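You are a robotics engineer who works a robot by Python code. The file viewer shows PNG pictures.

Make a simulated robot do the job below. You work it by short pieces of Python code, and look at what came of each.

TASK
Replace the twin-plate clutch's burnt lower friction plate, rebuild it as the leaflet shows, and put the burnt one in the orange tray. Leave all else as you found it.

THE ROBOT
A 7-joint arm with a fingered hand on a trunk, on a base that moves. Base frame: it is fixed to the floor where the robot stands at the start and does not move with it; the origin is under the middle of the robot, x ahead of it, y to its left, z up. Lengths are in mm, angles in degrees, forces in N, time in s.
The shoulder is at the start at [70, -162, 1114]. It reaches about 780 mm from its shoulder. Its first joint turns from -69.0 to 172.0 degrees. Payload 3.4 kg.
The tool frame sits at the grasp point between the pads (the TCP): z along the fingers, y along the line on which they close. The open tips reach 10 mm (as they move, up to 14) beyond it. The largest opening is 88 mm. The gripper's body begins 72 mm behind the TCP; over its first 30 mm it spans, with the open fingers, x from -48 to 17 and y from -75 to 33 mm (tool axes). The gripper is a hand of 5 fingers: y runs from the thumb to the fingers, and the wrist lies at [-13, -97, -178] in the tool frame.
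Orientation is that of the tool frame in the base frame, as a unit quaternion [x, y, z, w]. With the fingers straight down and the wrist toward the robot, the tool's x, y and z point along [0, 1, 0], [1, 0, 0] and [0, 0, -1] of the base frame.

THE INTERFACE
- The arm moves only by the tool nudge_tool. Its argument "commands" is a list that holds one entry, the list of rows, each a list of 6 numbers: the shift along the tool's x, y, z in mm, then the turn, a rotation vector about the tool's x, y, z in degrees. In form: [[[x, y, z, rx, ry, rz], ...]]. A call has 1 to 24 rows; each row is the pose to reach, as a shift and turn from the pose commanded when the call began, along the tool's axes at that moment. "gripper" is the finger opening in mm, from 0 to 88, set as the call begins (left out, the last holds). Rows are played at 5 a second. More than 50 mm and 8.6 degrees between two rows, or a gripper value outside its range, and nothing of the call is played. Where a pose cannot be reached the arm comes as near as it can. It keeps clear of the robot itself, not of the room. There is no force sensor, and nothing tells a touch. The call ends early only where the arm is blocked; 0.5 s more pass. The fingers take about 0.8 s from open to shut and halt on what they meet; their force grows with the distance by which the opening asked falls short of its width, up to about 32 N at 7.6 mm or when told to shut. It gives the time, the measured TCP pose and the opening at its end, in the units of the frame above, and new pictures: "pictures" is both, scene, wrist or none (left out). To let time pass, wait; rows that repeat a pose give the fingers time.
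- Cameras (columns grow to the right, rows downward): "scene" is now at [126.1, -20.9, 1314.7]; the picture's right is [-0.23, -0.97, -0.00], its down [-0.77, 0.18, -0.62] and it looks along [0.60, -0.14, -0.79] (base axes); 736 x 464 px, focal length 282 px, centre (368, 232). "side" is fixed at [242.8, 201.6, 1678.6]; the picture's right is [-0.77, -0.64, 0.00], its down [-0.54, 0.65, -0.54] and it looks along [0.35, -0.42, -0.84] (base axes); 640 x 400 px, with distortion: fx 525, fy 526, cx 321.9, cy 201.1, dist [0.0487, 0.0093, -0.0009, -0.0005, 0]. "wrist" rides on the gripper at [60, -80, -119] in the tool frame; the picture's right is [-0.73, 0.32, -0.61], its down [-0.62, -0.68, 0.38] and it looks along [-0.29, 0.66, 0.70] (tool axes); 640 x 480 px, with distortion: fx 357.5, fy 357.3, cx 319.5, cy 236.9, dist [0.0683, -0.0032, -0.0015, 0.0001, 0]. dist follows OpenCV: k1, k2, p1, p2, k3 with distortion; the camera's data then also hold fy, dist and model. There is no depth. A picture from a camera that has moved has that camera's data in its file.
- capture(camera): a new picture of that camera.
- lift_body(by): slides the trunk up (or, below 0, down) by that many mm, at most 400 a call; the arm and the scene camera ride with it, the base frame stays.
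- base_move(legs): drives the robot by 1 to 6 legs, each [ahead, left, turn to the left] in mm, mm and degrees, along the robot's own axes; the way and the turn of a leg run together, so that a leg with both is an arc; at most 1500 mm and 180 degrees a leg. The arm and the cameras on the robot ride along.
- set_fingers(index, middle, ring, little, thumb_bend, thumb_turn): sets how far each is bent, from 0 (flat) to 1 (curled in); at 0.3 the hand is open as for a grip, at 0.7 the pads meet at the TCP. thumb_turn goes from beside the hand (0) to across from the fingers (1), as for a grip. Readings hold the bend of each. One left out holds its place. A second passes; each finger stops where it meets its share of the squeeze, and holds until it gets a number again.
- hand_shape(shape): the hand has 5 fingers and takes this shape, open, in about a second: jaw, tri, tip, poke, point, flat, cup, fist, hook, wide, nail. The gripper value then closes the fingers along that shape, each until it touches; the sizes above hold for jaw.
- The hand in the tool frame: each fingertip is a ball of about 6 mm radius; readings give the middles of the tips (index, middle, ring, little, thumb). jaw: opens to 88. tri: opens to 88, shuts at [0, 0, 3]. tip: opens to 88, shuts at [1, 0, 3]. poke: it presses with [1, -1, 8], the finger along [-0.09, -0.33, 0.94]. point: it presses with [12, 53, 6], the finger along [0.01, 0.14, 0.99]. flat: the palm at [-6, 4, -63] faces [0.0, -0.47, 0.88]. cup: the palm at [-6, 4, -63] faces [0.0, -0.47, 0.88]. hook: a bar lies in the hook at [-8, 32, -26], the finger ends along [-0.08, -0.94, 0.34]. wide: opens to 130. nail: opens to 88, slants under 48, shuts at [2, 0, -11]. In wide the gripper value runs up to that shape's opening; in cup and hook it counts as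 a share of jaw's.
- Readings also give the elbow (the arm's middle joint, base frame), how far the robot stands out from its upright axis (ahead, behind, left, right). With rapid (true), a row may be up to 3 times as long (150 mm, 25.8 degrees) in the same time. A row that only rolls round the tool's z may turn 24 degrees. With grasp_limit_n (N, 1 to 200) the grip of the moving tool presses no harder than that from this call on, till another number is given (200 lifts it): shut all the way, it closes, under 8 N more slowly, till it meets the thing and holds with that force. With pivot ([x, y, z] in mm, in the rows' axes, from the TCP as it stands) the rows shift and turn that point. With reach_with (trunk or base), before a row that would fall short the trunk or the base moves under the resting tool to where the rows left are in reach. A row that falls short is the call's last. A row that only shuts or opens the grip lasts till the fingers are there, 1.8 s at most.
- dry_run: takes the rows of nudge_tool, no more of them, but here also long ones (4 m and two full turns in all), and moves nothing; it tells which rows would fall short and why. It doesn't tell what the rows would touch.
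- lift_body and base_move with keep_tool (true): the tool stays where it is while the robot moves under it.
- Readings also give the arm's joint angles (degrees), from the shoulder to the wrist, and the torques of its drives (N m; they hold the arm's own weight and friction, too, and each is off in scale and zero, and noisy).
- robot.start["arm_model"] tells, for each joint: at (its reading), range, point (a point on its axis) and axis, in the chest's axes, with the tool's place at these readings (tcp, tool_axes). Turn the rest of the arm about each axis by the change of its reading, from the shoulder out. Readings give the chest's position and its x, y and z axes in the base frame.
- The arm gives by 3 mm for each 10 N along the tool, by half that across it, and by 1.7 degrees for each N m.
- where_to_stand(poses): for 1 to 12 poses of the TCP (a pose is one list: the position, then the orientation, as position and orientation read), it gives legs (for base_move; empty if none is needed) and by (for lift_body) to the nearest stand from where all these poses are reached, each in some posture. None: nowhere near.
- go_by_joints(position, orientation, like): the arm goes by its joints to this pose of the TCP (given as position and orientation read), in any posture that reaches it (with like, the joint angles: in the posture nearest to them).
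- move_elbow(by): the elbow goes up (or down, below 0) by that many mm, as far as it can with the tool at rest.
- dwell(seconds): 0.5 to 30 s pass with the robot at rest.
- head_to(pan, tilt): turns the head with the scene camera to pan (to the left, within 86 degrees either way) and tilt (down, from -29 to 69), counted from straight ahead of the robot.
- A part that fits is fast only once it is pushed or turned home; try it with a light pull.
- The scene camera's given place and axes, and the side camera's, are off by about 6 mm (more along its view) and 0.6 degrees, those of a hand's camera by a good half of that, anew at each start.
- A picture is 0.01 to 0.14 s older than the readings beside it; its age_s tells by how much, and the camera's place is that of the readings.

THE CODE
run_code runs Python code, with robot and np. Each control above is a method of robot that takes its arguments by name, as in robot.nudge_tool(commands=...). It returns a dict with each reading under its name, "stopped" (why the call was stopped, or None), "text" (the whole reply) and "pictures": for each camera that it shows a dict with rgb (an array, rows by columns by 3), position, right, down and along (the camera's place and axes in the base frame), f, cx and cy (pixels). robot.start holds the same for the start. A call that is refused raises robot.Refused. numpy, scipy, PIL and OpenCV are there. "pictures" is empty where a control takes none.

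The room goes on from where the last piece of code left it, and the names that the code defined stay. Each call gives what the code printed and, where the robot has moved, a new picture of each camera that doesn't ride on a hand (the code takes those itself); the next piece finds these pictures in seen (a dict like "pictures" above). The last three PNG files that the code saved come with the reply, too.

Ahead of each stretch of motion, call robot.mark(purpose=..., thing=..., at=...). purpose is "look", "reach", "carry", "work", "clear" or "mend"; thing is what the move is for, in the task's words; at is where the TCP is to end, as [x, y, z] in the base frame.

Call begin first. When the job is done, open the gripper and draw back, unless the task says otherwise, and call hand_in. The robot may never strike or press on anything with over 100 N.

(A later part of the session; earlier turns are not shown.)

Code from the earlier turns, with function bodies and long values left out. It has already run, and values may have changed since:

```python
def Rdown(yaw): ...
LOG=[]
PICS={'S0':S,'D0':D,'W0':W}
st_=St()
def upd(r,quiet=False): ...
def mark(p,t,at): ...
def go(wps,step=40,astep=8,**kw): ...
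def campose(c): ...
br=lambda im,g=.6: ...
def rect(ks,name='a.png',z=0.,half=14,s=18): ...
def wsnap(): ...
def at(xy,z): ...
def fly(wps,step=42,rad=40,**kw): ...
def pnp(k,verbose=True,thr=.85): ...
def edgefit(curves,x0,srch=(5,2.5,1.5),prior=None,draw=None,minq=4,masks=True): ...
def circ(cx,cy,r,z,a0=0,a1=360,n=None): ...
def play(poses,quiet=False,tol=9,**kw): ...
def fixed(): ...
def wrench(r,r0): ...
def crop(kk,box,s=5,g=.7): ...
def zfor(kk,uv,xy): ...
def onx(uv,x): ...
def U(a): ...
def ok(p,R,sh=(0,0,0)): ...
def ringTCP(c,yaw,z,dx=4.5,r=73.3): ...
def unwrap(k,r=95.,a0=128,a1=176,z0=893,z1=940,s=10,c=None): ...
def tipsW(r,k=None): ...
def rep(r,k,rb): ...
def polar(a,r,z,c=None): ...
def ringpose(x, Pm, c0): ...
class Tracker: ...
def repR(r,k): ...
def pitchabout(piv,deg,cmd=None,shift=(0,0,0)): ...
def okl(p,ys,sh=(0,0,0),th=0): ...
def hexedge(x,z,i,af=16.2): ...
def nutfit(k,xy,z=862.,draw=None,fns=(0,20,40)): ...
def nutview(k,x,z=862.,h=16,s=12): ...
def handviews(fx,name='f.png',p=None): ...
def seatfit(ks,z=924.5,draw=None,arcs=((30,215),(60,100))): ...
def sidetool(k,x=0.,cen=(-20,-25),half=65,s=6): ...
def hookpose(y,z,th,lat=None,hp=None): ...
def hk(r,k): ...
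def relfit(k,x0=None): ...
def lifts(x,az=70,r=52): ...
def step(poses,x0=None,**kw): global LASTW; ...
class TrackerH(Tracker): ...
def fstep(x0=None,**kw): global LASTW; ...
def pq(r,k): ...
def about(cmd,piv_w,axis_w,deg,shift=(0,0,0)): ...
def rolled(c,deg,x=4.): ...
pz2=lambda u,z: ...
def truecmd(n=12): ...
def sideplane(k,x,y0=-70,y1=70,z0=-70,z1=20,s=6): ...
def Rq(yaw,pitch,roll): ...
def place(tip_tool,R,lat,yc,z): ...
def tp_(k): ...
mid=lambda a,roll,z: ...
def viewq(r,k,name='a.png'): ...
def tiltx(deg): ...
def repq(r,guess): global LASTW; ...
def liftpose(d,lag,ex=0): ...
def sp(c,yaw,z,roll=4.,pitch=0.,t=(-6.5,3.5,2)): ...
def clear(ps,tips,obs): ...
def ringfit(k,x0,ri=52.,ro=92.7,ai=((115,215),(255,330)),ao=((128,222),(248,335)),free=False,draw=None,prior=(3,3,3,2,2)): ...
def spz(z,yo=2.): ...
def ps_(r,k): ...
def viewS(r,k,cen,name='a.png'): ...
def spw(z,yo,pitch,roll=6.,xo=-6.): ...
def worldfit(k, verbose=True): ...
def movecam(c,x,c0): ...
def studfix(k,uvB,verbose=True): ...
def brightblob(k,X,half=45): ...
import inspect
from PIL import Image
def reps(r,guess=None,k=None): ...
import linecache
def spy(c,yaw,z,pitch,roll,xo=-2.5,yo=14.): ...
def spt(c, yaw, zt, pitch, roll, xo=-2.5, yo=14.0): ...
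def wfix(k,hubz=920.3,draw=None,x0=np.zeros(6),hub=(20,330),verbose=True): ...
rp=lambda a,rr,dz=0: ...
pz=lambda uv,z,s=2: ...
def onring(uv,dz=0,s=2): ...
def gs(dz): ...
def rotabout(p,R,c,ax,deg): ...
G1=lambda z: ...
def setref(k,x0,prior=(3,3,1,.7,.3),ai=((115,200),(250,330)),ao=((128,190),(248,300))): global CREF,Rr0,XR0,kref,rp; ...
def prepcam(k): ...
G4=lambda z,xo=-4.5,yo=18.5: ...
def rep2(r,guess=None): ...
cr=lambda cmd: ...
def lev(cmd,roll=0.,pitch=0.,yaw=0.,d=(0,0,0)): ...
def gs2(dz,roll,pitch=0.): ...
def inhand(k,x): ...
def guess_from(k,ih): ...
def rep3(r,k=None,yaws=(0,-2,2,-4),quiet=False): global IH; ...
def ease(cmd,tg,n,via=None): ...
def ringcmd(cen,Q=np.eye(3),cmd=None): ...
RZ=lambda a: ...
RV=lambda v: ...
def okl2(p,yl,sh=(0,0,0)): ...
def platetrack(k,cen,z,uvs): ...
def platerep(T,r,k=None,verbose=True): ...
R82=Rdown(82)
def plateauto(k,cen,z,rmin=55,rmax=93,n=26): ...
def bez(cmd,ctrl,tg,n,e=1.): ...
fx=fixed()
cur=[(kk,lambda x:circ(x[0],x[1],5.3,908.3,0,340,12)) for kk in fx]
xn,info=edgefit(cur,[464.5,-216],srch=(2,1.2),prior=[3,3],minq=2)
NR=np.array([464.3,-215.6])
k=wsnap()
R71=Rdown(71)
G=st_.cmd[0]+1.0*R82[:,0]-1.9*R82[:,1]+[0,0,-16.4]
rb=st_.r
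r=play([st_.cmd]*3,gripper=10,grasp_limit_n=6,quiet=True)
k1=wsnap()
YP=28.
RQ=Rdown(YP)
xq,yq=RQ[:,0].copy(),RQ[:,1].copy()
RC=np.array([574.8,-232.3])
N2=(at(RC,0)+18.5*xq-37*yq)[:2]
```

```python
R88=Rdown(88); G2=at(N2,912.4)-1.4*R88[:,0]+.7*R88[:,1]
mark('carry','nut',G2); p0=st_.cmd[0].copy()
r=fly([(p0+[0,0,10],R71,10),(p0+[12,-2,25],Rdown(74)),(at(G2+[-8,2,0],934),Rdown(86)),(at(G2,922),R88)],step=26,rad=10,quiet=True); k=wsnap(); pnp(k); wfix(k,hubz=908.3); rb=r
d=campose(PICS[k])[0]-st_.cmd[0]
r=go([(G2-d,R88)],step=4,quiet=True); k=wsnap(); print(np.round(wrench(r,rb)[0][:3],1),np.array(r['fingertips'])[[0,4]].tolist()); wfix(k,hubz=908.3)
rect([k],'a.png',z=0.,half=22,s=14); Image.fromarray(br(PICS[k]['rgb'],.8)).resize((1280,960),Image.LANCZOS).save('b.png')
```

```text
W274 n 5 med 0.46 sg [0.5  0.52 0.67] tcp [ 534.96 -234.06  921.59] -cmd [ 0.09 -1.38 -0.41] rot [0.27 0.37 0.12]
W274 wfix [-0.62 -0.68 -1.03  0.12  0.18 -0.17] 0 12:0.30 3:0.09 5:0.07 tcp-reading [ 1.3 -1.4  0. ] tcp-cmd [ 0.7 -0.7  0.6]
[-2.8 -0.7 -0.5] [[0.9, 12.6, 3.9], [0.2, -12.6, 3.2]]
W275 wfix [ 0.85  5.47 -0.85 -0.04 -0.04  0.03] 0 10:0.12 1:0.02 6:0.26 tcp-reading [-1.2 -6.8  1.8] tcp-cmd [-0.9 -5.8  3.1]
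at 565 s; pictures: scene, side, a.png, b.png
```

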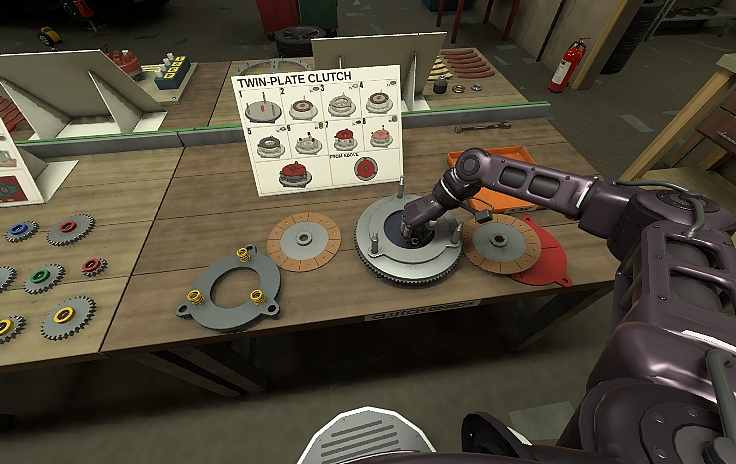

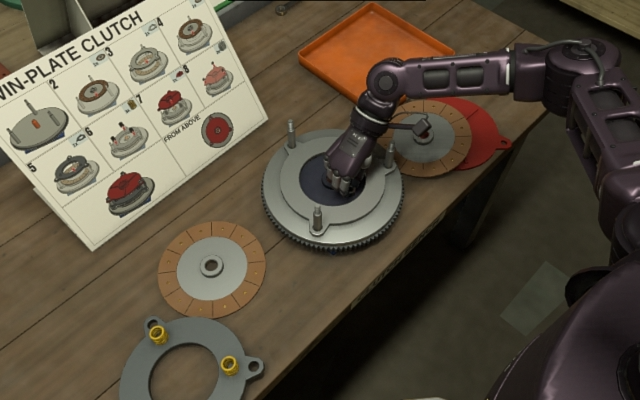

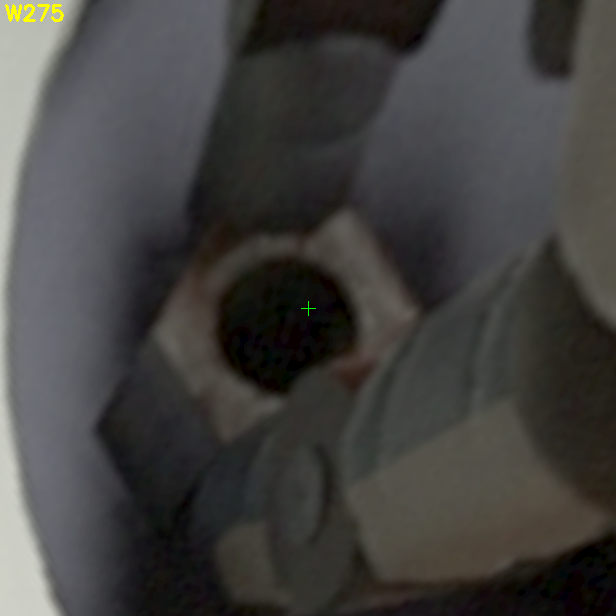

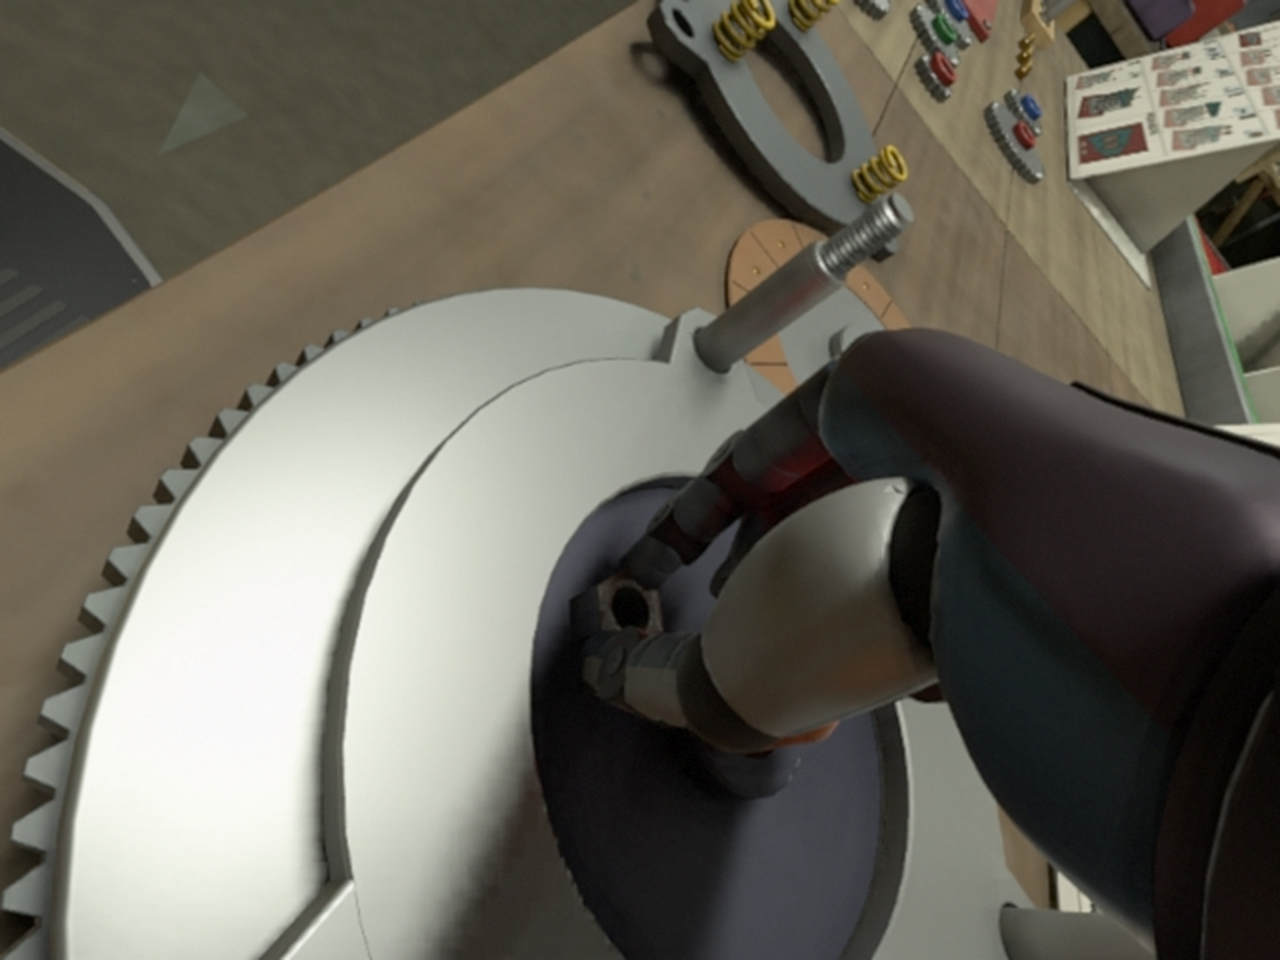

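```python
p0=st_.cmd[0].copy(); mark('clear','nut',at(p0,940))
r=play([st_.cmd]*2,gripper=27,quiet=True)
RG=Rq(YP,4.3,-11); PA=place((-23,8.7,0),RG,-9.5,51.,907.2); print(PA)
r=play([(p0+[0,0,8],R88),(p0+[0,0,19],R88)],quiet=True,grasp_limit_n=14)
mark('reach','intermediate ring',PA)
r=fly([(p0+[-4,-5,34],Rq(70,1,-3)),(PA+[0,0,40],Rq(34,4,-10)),(PA+[0,0,30],RG)],step=20,rad=8,quiet=True)
r=upd(robot.set_fingers(index=0.,ring=.68,thumb_bend=.30,thumb_turn=1.),True); print(r['fingertips'],r['bend'])
r=go([(PA+[0,0,14],RG)],step=8,quiet=True); rb=r
k=wsnap(); pnp(k); pq(r,k); print(r['fingertips']); fx=viewq(r,k)
```

```text
[ 515.68 -248.92  903.48]
[[7.1, 49.9, 1.2], [-7.2, -3.3, -40.0], [-22.2, -2.3, -30.8], [-30.4, -6.8, -52.6], [-0.9, -49.7, 0.5]] [0.31, 0.93, 0.85, 0.96, 0.33, 0.97]
W276 n 29 med 0.15 sg [0.47 0.49 0.45] tcp [ 515.36 -250.24  917.89] -cmd [-0.32 -1.31  0.42] rot [0.16 0.25 0.15]
W276 lag [ 0.3  1.3 -0.4] F [0. 0. 0.] | i,m,r,t lat [21.2 12.4 -5.6 11.6] yc [ -6.2  61.   63.  112.5] z [918.4 958.7 944.5 920.6] bend [0.13, 0.93, 0.81, 0.96, 0.29, 0.97] t 571.8
[[7.7, 66.9, -7.3], [-7.2, -3.3, -40.0], [-22.3, -4.2, -22.6], [-30.4, -6.8, -52.6], [-0.1, -51.7, 1.3]]
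at 572 s; pictures: scene, side, a.png
```

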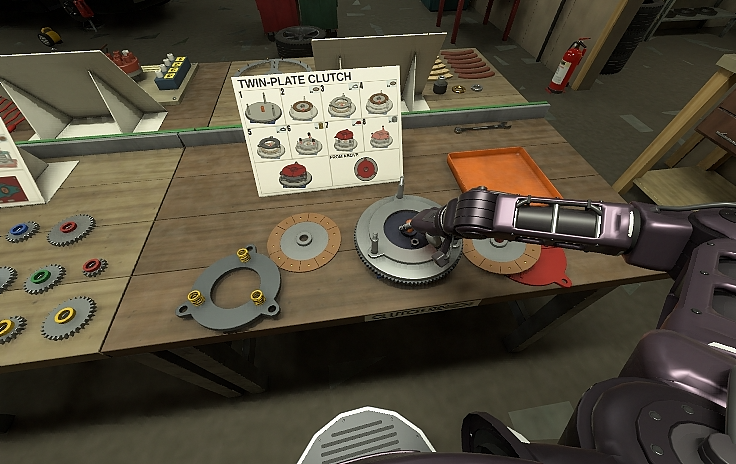

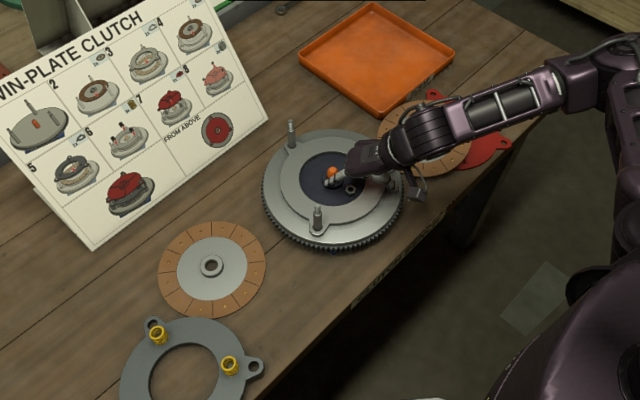

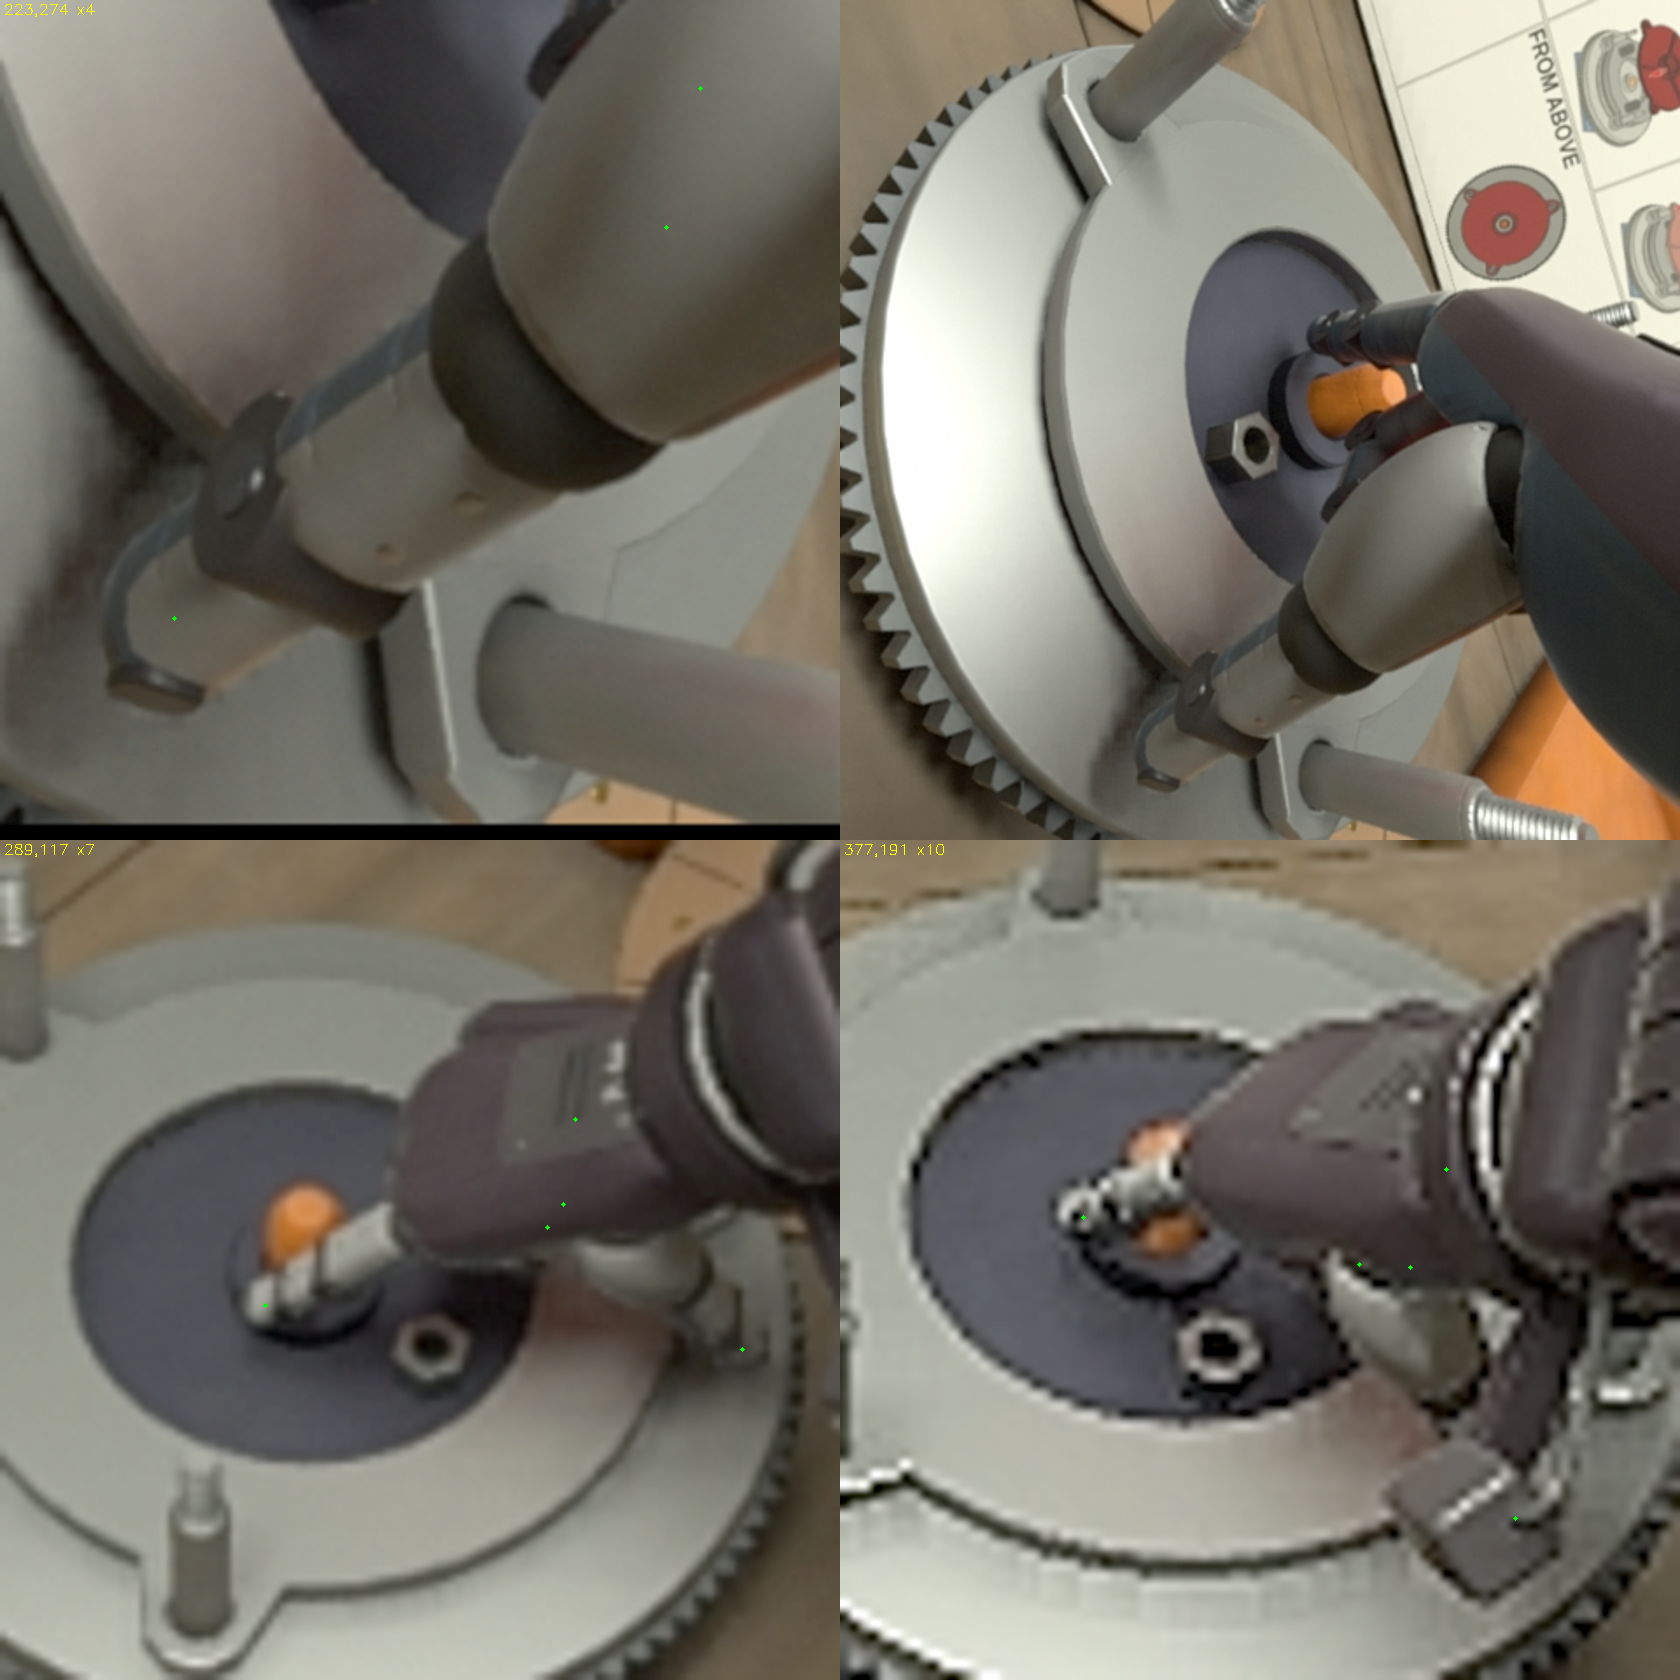

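```python
import linecache
ks=sorted([k for k in linecache.cache if k.startswith('code')],key=lambda s:int(''.join(c for c in s if c.isdigit()) or 0))
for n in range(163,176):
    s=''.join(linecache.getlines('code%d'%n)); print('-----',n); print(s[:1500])
for L in LOG:
    if 405<L['time']<450: print(round(L['time'],1),np.round(L['position'],1),np.array(L['fingertips'])[[0,2,4]].tolist(),L['bend'])
```

```text
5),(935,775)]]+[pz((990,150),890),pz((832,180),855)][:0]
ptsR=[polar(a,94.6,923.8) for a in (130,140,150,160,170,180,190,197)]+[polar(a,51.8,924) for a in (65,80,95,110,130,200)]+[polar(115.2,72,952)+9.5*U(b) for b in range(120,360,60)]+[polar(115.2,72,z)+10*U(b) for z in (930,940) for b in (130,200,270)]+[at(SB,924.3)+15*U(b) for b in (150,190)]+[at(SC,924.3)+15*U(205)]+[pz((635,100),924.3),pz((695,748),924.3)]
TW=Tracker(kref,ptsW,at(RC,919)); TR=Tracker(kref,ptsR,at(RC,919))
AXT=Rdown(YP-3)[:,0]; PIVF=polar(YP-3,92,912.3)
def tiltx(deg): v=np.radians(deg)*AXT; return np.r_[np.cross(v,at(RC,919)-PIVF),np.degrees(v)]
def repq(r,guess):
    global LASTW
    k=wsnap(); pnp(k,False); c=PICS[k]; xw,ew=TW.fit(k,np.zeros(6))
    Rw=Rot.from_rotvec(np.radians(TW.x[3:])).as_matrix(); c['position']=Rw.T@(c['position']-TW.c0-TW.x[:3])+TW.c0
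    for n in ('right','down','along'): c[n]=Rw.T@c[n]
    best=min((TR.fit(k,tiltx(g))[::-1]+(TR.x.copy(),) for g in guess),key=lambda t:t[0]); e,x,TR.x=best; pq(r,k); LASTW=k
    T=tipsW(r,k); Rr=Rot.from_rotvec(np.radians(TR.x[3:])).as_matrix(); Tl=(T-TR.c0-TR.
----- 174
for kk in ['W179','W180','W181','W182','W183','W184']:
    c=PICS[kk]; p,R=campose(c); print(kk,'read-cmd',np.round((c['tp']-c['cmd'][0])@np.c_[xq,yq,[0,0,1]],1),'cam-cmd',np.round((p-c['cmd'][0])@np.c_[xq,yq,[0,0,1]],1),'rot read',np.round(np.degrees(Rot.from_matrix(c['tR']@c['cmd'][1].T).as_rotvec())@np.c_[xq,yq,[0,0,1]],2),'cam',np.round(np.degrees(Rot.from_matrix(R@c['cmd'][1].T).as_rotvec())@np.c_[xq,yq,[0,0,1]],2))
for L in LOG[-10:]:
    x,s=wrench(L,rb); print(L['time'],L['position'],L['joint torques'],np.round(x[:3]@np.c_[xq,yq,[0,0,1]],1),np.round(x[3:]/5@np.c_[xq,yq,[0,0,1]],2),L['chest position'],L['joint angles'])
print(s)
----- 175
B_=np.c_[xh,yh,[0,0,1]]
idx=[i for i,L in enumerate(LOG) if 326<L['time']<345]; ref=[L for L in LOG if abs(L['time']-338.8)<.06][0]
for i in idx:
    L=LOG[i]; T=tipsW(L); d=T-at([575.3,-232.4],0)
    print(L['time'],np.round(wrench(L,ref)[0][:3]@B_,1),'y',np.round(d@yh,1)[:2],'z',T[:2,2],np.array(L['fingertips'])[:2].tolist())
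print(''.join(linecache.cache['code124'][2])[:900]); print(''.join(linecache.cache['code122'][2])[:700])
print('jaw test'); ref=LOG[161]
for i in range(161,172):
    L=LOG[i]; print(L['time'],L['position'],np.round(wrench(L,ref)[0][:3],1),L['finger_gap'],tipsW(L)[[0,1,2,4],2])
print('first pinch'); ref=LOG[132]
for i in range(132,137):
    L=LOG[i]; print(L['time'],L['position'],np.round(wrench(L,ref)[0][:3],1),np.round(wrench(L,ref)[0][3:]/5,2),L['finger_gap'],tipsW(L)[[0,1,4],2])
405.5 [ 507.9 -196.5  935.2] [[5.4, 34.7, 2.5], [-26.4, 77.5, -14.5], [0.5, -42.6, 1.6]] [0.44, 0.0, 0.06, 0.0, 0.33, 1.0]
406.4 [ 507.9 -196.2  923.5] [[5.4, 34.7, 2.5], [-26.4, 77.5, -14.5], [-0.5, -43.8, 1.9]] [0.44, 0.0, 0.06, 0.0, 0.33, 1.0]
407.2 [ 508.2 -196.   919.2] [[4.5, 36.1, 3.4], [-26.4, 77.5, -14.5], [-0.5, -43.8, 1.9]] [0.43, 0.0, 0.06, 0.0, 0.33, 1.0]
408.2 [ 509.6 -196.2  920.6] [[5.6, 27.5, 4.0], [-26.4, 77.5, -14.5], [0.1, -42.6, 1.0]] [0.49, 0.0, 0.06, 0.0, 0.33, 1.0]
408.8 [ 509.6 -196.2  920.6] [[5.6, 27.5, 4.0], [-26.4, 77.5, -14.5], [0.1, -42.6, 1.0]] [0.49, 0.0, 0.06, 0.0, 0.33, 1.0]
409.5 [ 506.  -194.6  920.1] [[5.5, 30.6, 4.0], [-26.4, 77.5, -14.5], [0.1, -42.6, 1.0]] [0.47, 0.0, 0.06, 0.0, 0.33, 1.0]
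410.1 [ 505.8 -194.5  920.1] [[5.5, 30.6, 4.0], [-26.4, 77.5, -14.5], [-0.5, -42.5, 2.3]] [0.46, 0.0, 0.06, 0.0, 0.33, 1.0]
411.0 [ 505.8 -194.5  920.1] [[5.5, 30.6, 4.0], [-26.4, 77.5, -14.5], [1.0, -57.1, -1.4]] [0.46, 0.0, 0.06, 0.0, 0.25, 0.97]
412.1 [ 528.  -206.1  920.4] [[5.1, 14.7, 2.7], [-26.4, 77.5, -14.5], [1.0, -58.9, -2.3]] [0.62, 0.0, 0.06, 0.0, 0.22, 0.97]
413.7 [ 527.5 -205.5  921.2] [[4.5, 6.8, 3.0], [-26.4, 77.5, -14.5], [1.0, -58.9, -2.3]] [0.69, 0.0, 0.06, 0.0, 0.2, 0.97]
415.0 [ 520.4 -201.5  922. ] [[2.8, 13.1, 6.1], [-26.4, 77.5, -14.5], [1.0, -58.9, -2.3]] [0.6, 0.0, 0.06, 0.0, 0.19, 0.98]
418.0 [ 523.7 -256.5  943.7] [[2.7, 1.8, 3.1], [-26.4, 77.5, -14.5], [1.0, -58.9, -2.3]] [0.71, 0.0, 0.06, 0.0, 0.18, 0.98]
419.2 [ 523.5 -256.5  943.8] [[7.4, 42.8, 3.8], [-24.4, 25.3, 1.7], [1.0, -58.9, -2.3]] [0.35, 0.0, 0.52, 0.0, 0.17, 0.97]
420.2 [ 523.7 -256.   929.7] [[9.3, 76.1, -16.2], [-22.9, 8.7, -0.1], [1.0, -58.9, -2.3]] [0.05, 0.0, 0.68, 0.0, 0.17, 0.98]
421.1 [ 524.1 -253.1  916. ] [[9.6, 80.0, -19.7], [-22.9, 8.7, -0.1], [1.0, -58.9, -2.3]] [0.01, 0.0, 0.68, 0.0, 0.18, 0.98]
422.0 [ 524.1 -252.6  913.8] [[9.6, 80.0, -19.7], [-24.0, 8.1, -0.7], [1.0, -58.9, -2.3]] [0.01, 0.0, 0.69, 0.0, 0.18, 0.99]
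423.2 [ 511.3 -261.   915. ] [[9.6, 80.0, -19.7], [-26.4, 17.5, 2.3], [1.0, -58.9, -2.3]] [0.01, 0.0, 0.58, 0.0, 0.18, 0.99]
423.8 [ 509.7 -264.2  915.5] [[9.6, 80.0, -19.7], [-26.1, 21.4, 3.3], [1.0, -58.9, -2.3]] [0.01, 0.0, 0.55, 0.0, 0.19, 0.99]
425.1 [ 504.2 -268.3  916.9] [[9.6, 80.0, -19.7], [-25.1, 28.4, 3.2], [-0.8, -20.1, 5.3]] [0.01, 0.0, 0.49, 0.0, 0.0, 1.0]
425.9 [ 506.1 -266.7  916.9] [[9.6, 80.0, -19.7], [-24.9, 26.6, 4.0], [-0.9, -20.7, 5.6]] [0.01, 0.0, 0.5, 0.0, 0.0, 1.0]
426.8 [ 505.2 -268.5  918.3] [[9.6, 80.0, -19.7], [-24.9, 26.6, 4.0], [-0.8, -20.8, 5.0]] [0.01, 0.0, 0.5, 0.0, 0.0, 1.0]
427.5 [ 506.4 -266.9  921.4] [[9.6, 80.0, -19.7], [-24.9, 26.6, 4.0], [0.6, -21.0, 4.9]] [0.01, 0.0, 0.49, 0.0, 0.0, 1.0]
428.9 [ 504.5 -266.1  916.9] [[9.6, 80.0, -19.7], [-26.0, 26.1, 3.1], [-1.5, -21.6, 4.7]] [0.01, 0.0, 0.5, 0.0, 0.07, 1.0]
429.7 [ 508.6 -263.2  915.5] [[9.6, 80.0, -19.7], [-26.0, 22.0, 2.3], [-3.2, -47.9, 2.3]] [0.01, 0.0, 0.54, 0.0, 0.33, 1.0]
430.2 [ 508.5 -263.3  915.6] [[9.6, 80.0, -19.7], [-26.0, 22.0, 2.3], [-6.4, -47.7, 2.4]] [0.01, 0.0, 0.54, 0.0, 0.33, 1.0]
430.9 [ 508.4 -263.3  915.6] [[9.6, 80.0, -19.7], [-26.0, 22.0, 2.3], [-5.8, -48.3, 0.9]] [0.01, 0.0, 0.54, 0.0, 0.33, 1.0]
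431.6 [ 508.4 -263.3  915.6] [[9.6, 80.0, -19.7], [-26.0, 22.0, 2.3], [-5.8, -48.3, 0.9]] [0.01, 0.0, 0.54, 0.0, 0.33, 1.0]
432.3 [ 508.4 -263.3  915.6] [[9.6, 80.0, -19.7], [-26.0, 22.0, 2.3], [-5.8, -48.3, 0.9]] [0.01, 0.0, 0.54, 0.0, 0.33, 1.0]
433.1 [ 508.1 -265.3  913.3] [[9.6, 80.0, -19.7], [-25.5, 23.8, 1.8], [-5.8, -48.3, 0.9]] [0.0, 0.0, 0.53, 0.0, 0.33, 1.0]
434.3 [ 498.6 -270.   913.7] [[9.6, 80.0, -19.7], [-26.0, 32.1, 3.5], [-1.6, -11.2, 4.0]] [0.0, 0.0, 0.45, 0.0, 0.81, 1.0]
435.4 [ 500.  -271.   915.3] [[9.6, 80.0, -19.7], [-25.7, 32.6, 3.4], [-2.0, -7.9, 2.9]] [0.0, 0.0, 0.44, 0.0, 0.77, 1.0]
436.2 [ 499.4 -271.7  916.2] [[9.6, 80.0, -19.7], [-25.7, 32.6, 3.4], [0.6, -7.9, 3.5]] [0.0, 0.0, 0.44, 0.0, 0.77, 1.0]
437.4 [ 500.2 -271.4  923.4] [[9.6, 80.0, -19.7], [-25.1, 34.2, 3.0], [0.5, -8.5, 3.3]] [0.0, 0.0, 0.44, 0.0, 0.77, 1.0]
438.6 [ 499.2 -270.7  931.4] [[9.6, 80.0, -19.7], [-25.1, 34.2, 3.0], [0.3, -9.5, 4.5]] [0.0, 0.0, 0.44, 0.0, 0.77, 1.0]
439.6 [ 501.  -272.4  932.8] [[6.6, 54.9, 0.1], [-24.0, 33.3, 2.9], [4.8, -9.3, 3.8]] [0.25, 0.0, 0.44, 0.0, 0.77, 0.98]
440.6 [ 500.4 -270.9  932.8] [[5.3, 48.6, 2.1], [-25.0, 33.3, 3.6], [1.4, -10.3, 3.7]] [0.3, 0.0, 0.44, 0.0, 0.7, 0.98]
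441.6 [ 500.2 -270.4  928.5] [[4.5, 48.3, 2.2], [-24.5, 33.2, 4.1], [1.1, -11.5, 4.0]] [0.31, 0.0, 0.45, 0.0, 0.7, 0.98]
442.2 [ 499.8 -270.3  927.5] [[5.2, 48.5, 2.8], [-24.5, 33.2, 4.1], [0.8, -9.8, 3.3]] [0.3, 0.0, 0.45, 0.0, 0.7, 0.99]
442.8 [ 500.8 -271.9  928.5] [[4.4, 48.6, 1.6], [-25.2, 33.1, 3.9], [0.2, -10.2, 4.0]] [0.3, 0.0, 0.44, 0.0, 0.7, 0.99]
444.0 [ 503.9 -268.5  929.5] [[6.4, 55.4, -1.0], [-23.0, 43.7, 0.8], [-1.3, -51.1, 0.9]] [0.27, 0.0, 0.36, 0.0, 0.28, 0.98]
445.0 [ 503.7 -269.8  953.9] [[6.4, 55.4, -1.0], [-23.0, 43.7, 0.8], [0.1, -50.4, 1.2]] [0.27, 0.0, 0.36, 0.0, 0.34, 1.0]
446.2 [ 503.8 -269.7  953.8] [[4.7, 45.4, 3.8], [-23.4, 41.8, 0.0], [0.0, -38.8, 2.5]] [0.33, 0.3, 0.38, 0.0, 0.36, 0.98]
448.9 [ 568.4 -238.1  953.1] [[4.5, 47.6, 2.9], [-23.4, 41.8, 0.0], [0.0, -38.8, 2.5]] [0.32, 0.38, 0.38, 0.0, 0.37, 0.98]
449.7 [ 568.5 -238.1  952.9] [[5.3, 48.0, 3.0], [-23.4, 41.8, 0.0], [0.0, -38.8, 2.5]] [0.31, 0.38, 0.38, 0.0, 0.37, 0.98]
at 572 s; pictures: none, as the robot has not moved
```

```python
print(st_.r['text'])
k=wsnap(); pnp(k); fx=viewq(st_.r,k)
Image.fromarray(br(PICS[fx[1]]['rgb'],.8)).resize((1280,800),Image.LANCZOS).save('b.png')
Image.fromarray(br(PICS[k]['rgb'],.8)).resize((1280,960),Image.LANCZOS).save('c.png')
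```

```text
time: 571.8
position: [516.2, -250.3, 917.7]
orientation: [0.508, 0.855, -0.082, 0.061]
finger_gap: 103.7
shape: fingers
bend: [0.13, 0.93, 0.81, 0.96, 0.29, 0.97]
fingertips: [[7.7, 66.9, -7.3], [-7.2, -3.3, -40.0], [-22.3, -4.2, -22.6], [-30.4, -6.8, -52.6], [-0.1, -51.7, 1.3]]
joint angles: [67.5, 68.2, -90.3, 121.0, 43.5, -53.5, 35.2]
joint torques: [6.49, 1.87, 1.11, 0.76, -0.15, 0.27, 0.0]
elbow: [265.0, -460.5, 1174.7]
joints allow a turn about the tool's z of: [40.0, -140.0]
trunk travel left (down, up): [-713.0, 227.0]
robot x, y, heading: [61.4, -21.6, -0.2]
stands out: [515.0, 261.0, 261.0, 504.0]
chest position: [66.1, -23.7, 1227.0]
chest axes: [[1.0, 0.0004, -0.0004], [-0.0004, 1.0, 0.0021], [0.0004, -0.0021, 1.0]]
head pan, tilt: [-13.2, 52.0]
W277 n 29 med 0.17 sg [0.47 0.49 0.45] tcp [ 515.4  -250.24  917.88] -cmd [-0.28 -1.32  0.4 ] rot [0.15 0.25 0.15]
at 572 s; pictures: a.png, b.png, c.png
```

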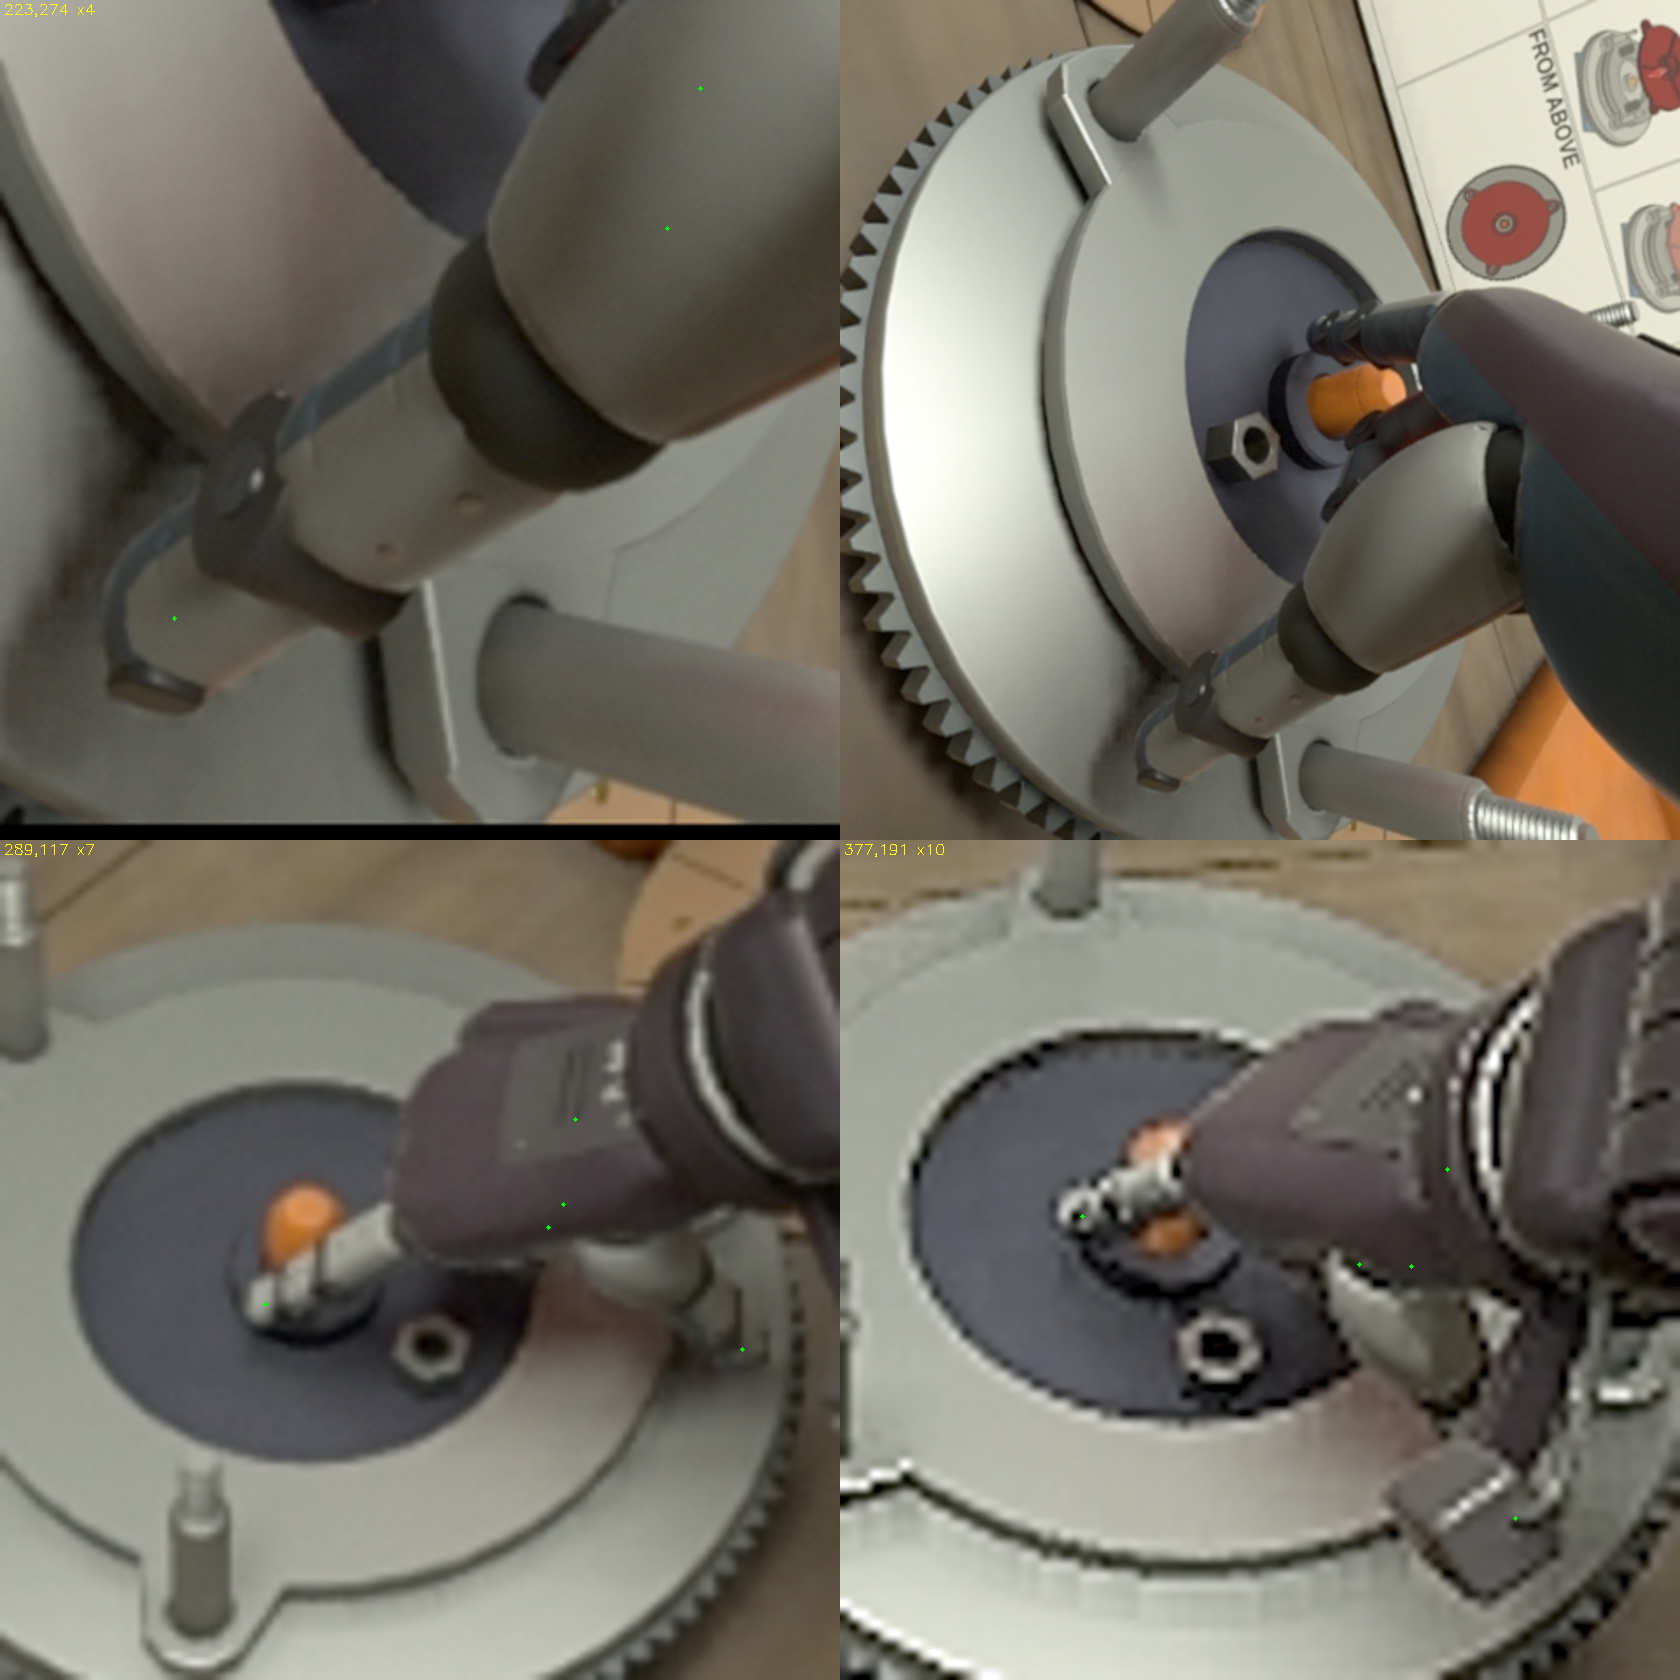

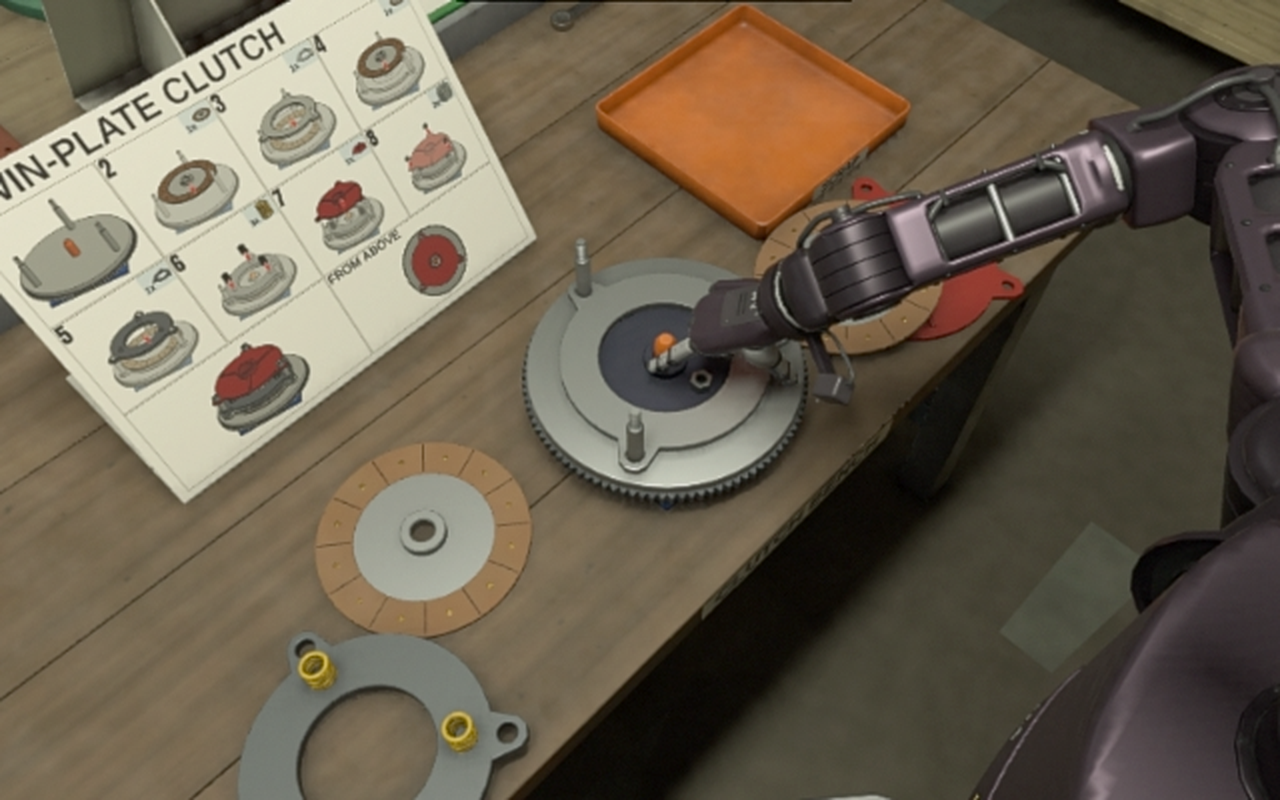

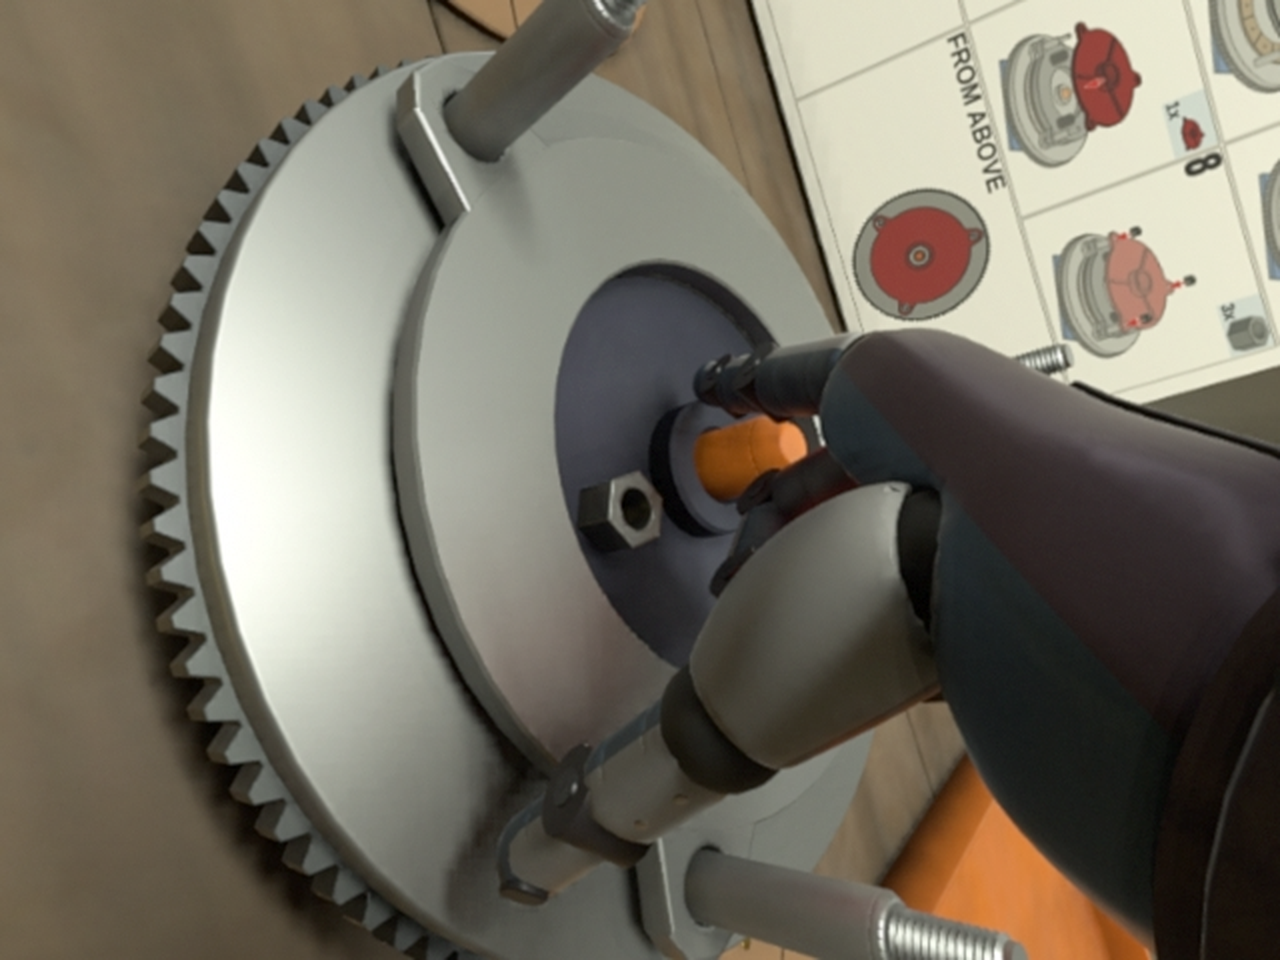

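```python
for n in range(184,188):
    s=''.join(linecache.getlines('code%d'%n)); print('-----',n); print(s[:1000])
r=upd(robot.dwell(seconds=1.0),True); print(r['time'],r['fingertips'],r['bend'])
```

```text
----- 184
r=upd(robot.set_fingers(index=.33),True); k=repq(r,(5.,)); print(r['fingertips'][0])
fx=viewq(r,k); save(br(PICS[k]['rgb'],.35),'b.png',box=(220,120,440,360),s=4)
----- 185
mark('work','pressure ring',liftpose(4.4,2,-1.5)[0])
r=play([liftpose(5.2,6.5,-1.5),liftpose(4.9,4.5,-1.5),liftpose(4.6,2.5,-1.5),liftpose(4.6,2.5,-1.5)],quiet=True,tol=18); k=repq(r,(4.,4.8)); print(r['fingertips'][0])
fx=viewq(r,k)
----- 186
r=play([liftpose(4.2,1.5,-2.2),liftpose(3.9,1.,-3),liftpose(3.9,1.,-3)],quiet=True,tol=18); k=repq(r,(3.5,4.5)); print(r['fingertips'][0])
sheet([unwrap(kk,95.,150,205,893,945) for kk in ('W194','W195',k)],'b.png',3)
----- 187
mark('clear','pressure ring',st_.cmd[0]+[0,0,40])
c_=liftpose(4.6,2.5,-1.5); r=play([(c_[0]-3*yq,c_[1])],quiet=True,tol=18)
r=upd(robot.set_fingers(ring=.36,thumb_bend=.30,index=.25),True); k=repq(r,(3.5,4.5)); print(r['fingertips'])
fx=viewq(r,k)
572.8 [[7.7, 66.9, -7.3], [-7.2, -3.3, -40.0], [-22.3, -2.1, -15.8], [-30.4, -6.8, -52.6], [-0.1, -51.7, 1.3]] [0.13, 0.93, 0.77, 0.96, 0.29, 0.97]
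at 573 s; pictures: scene, side
```

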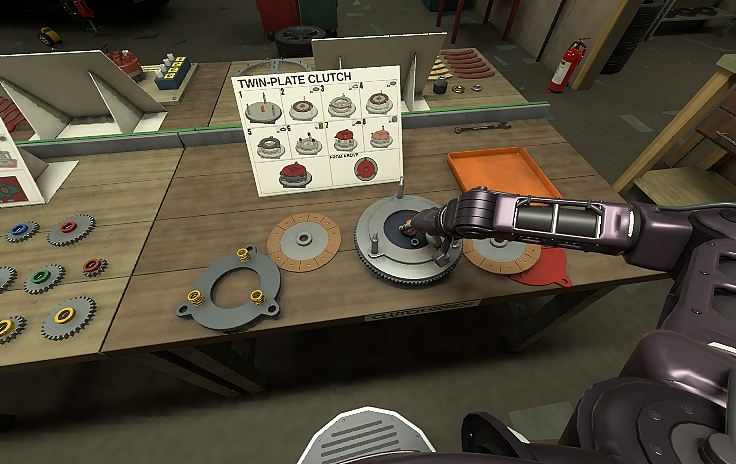

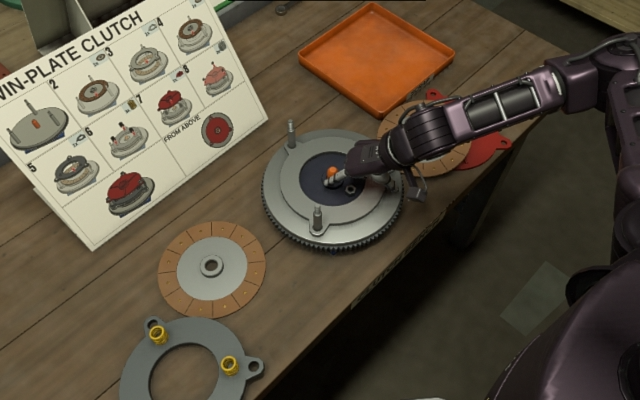

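```python
r=upd(robot.set_fingers(index=0.,ring=.66),True); print(r['time'],r['fingertips'],r['bend'])
k=wsnap(); pnp(k,False); pq(r,k)
```

```text
574.1 [[7.3, 68.2, -7.8], [-7.2, -3.3, -40.0], [-23.3, 6.0, -4.3], [-30.4, -6.8, -52.6], [-0.1, -51.7, 1.3]] [0.13, 0.93, 0.71, 0.96, 0.29, 0.97]
W278 lag [ 0.2  1.2 -0.5] F [-0.2 -0.5  0.8] | i,m,r,t lat [ 21.   12.5 -10.   11.6] yc [ -7.6  61.   54.1 112.4] z [919.  958.8 926.1 920.8] bend [0.13, 0.93, 0.71, 0.96, 0.29, 0.97] t 574.1
at 574 s; pictures: scene, side
```

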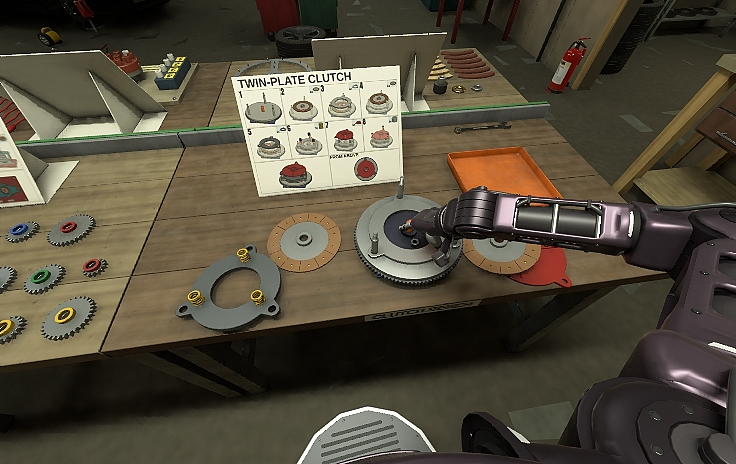

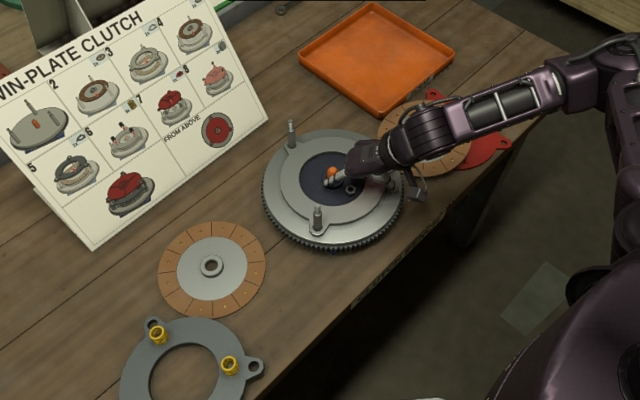

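```python
r=go([(PA+[0,0,12],RG)],step=8,quiet=True,grasp_limit_n=200); print(r['time'],r['fingertips'],r['bend'])
if r['fingertips'][0][1]<76:
    r=upd(robot.set_fingers(index=0.,ring=.68),True); print(r['time'],r['fingertips'],r['bend'])
k=wsnap(); pnp(k,False); pq(r,k)
```

```text
574.9 [[9.5, 76.0, -15.7], [-7.2, -3.3, -40.0], [-24.2, 10.7, -0.2], [-30.4, -6.8, -52.6], [-0.1, -51.7, 1.3]] [0.04, 0.93, 0.66, 0.96, 0.29, 0.97]
W279 lag [ 0.8  0.9 -0.8] F [ 0.2  0.1 -0.4] | i,m,r,t lat [ 25.1  13.  -11.1  12.2] yc [-15.7  61.1  50.1 112.8] z [923.9 957.1 920.1 919.1] bend [0.04, 0.93, 0.66, 0.96, 0.29, 0.97] t 574.9
at 575 s; pictures: scene, side
```

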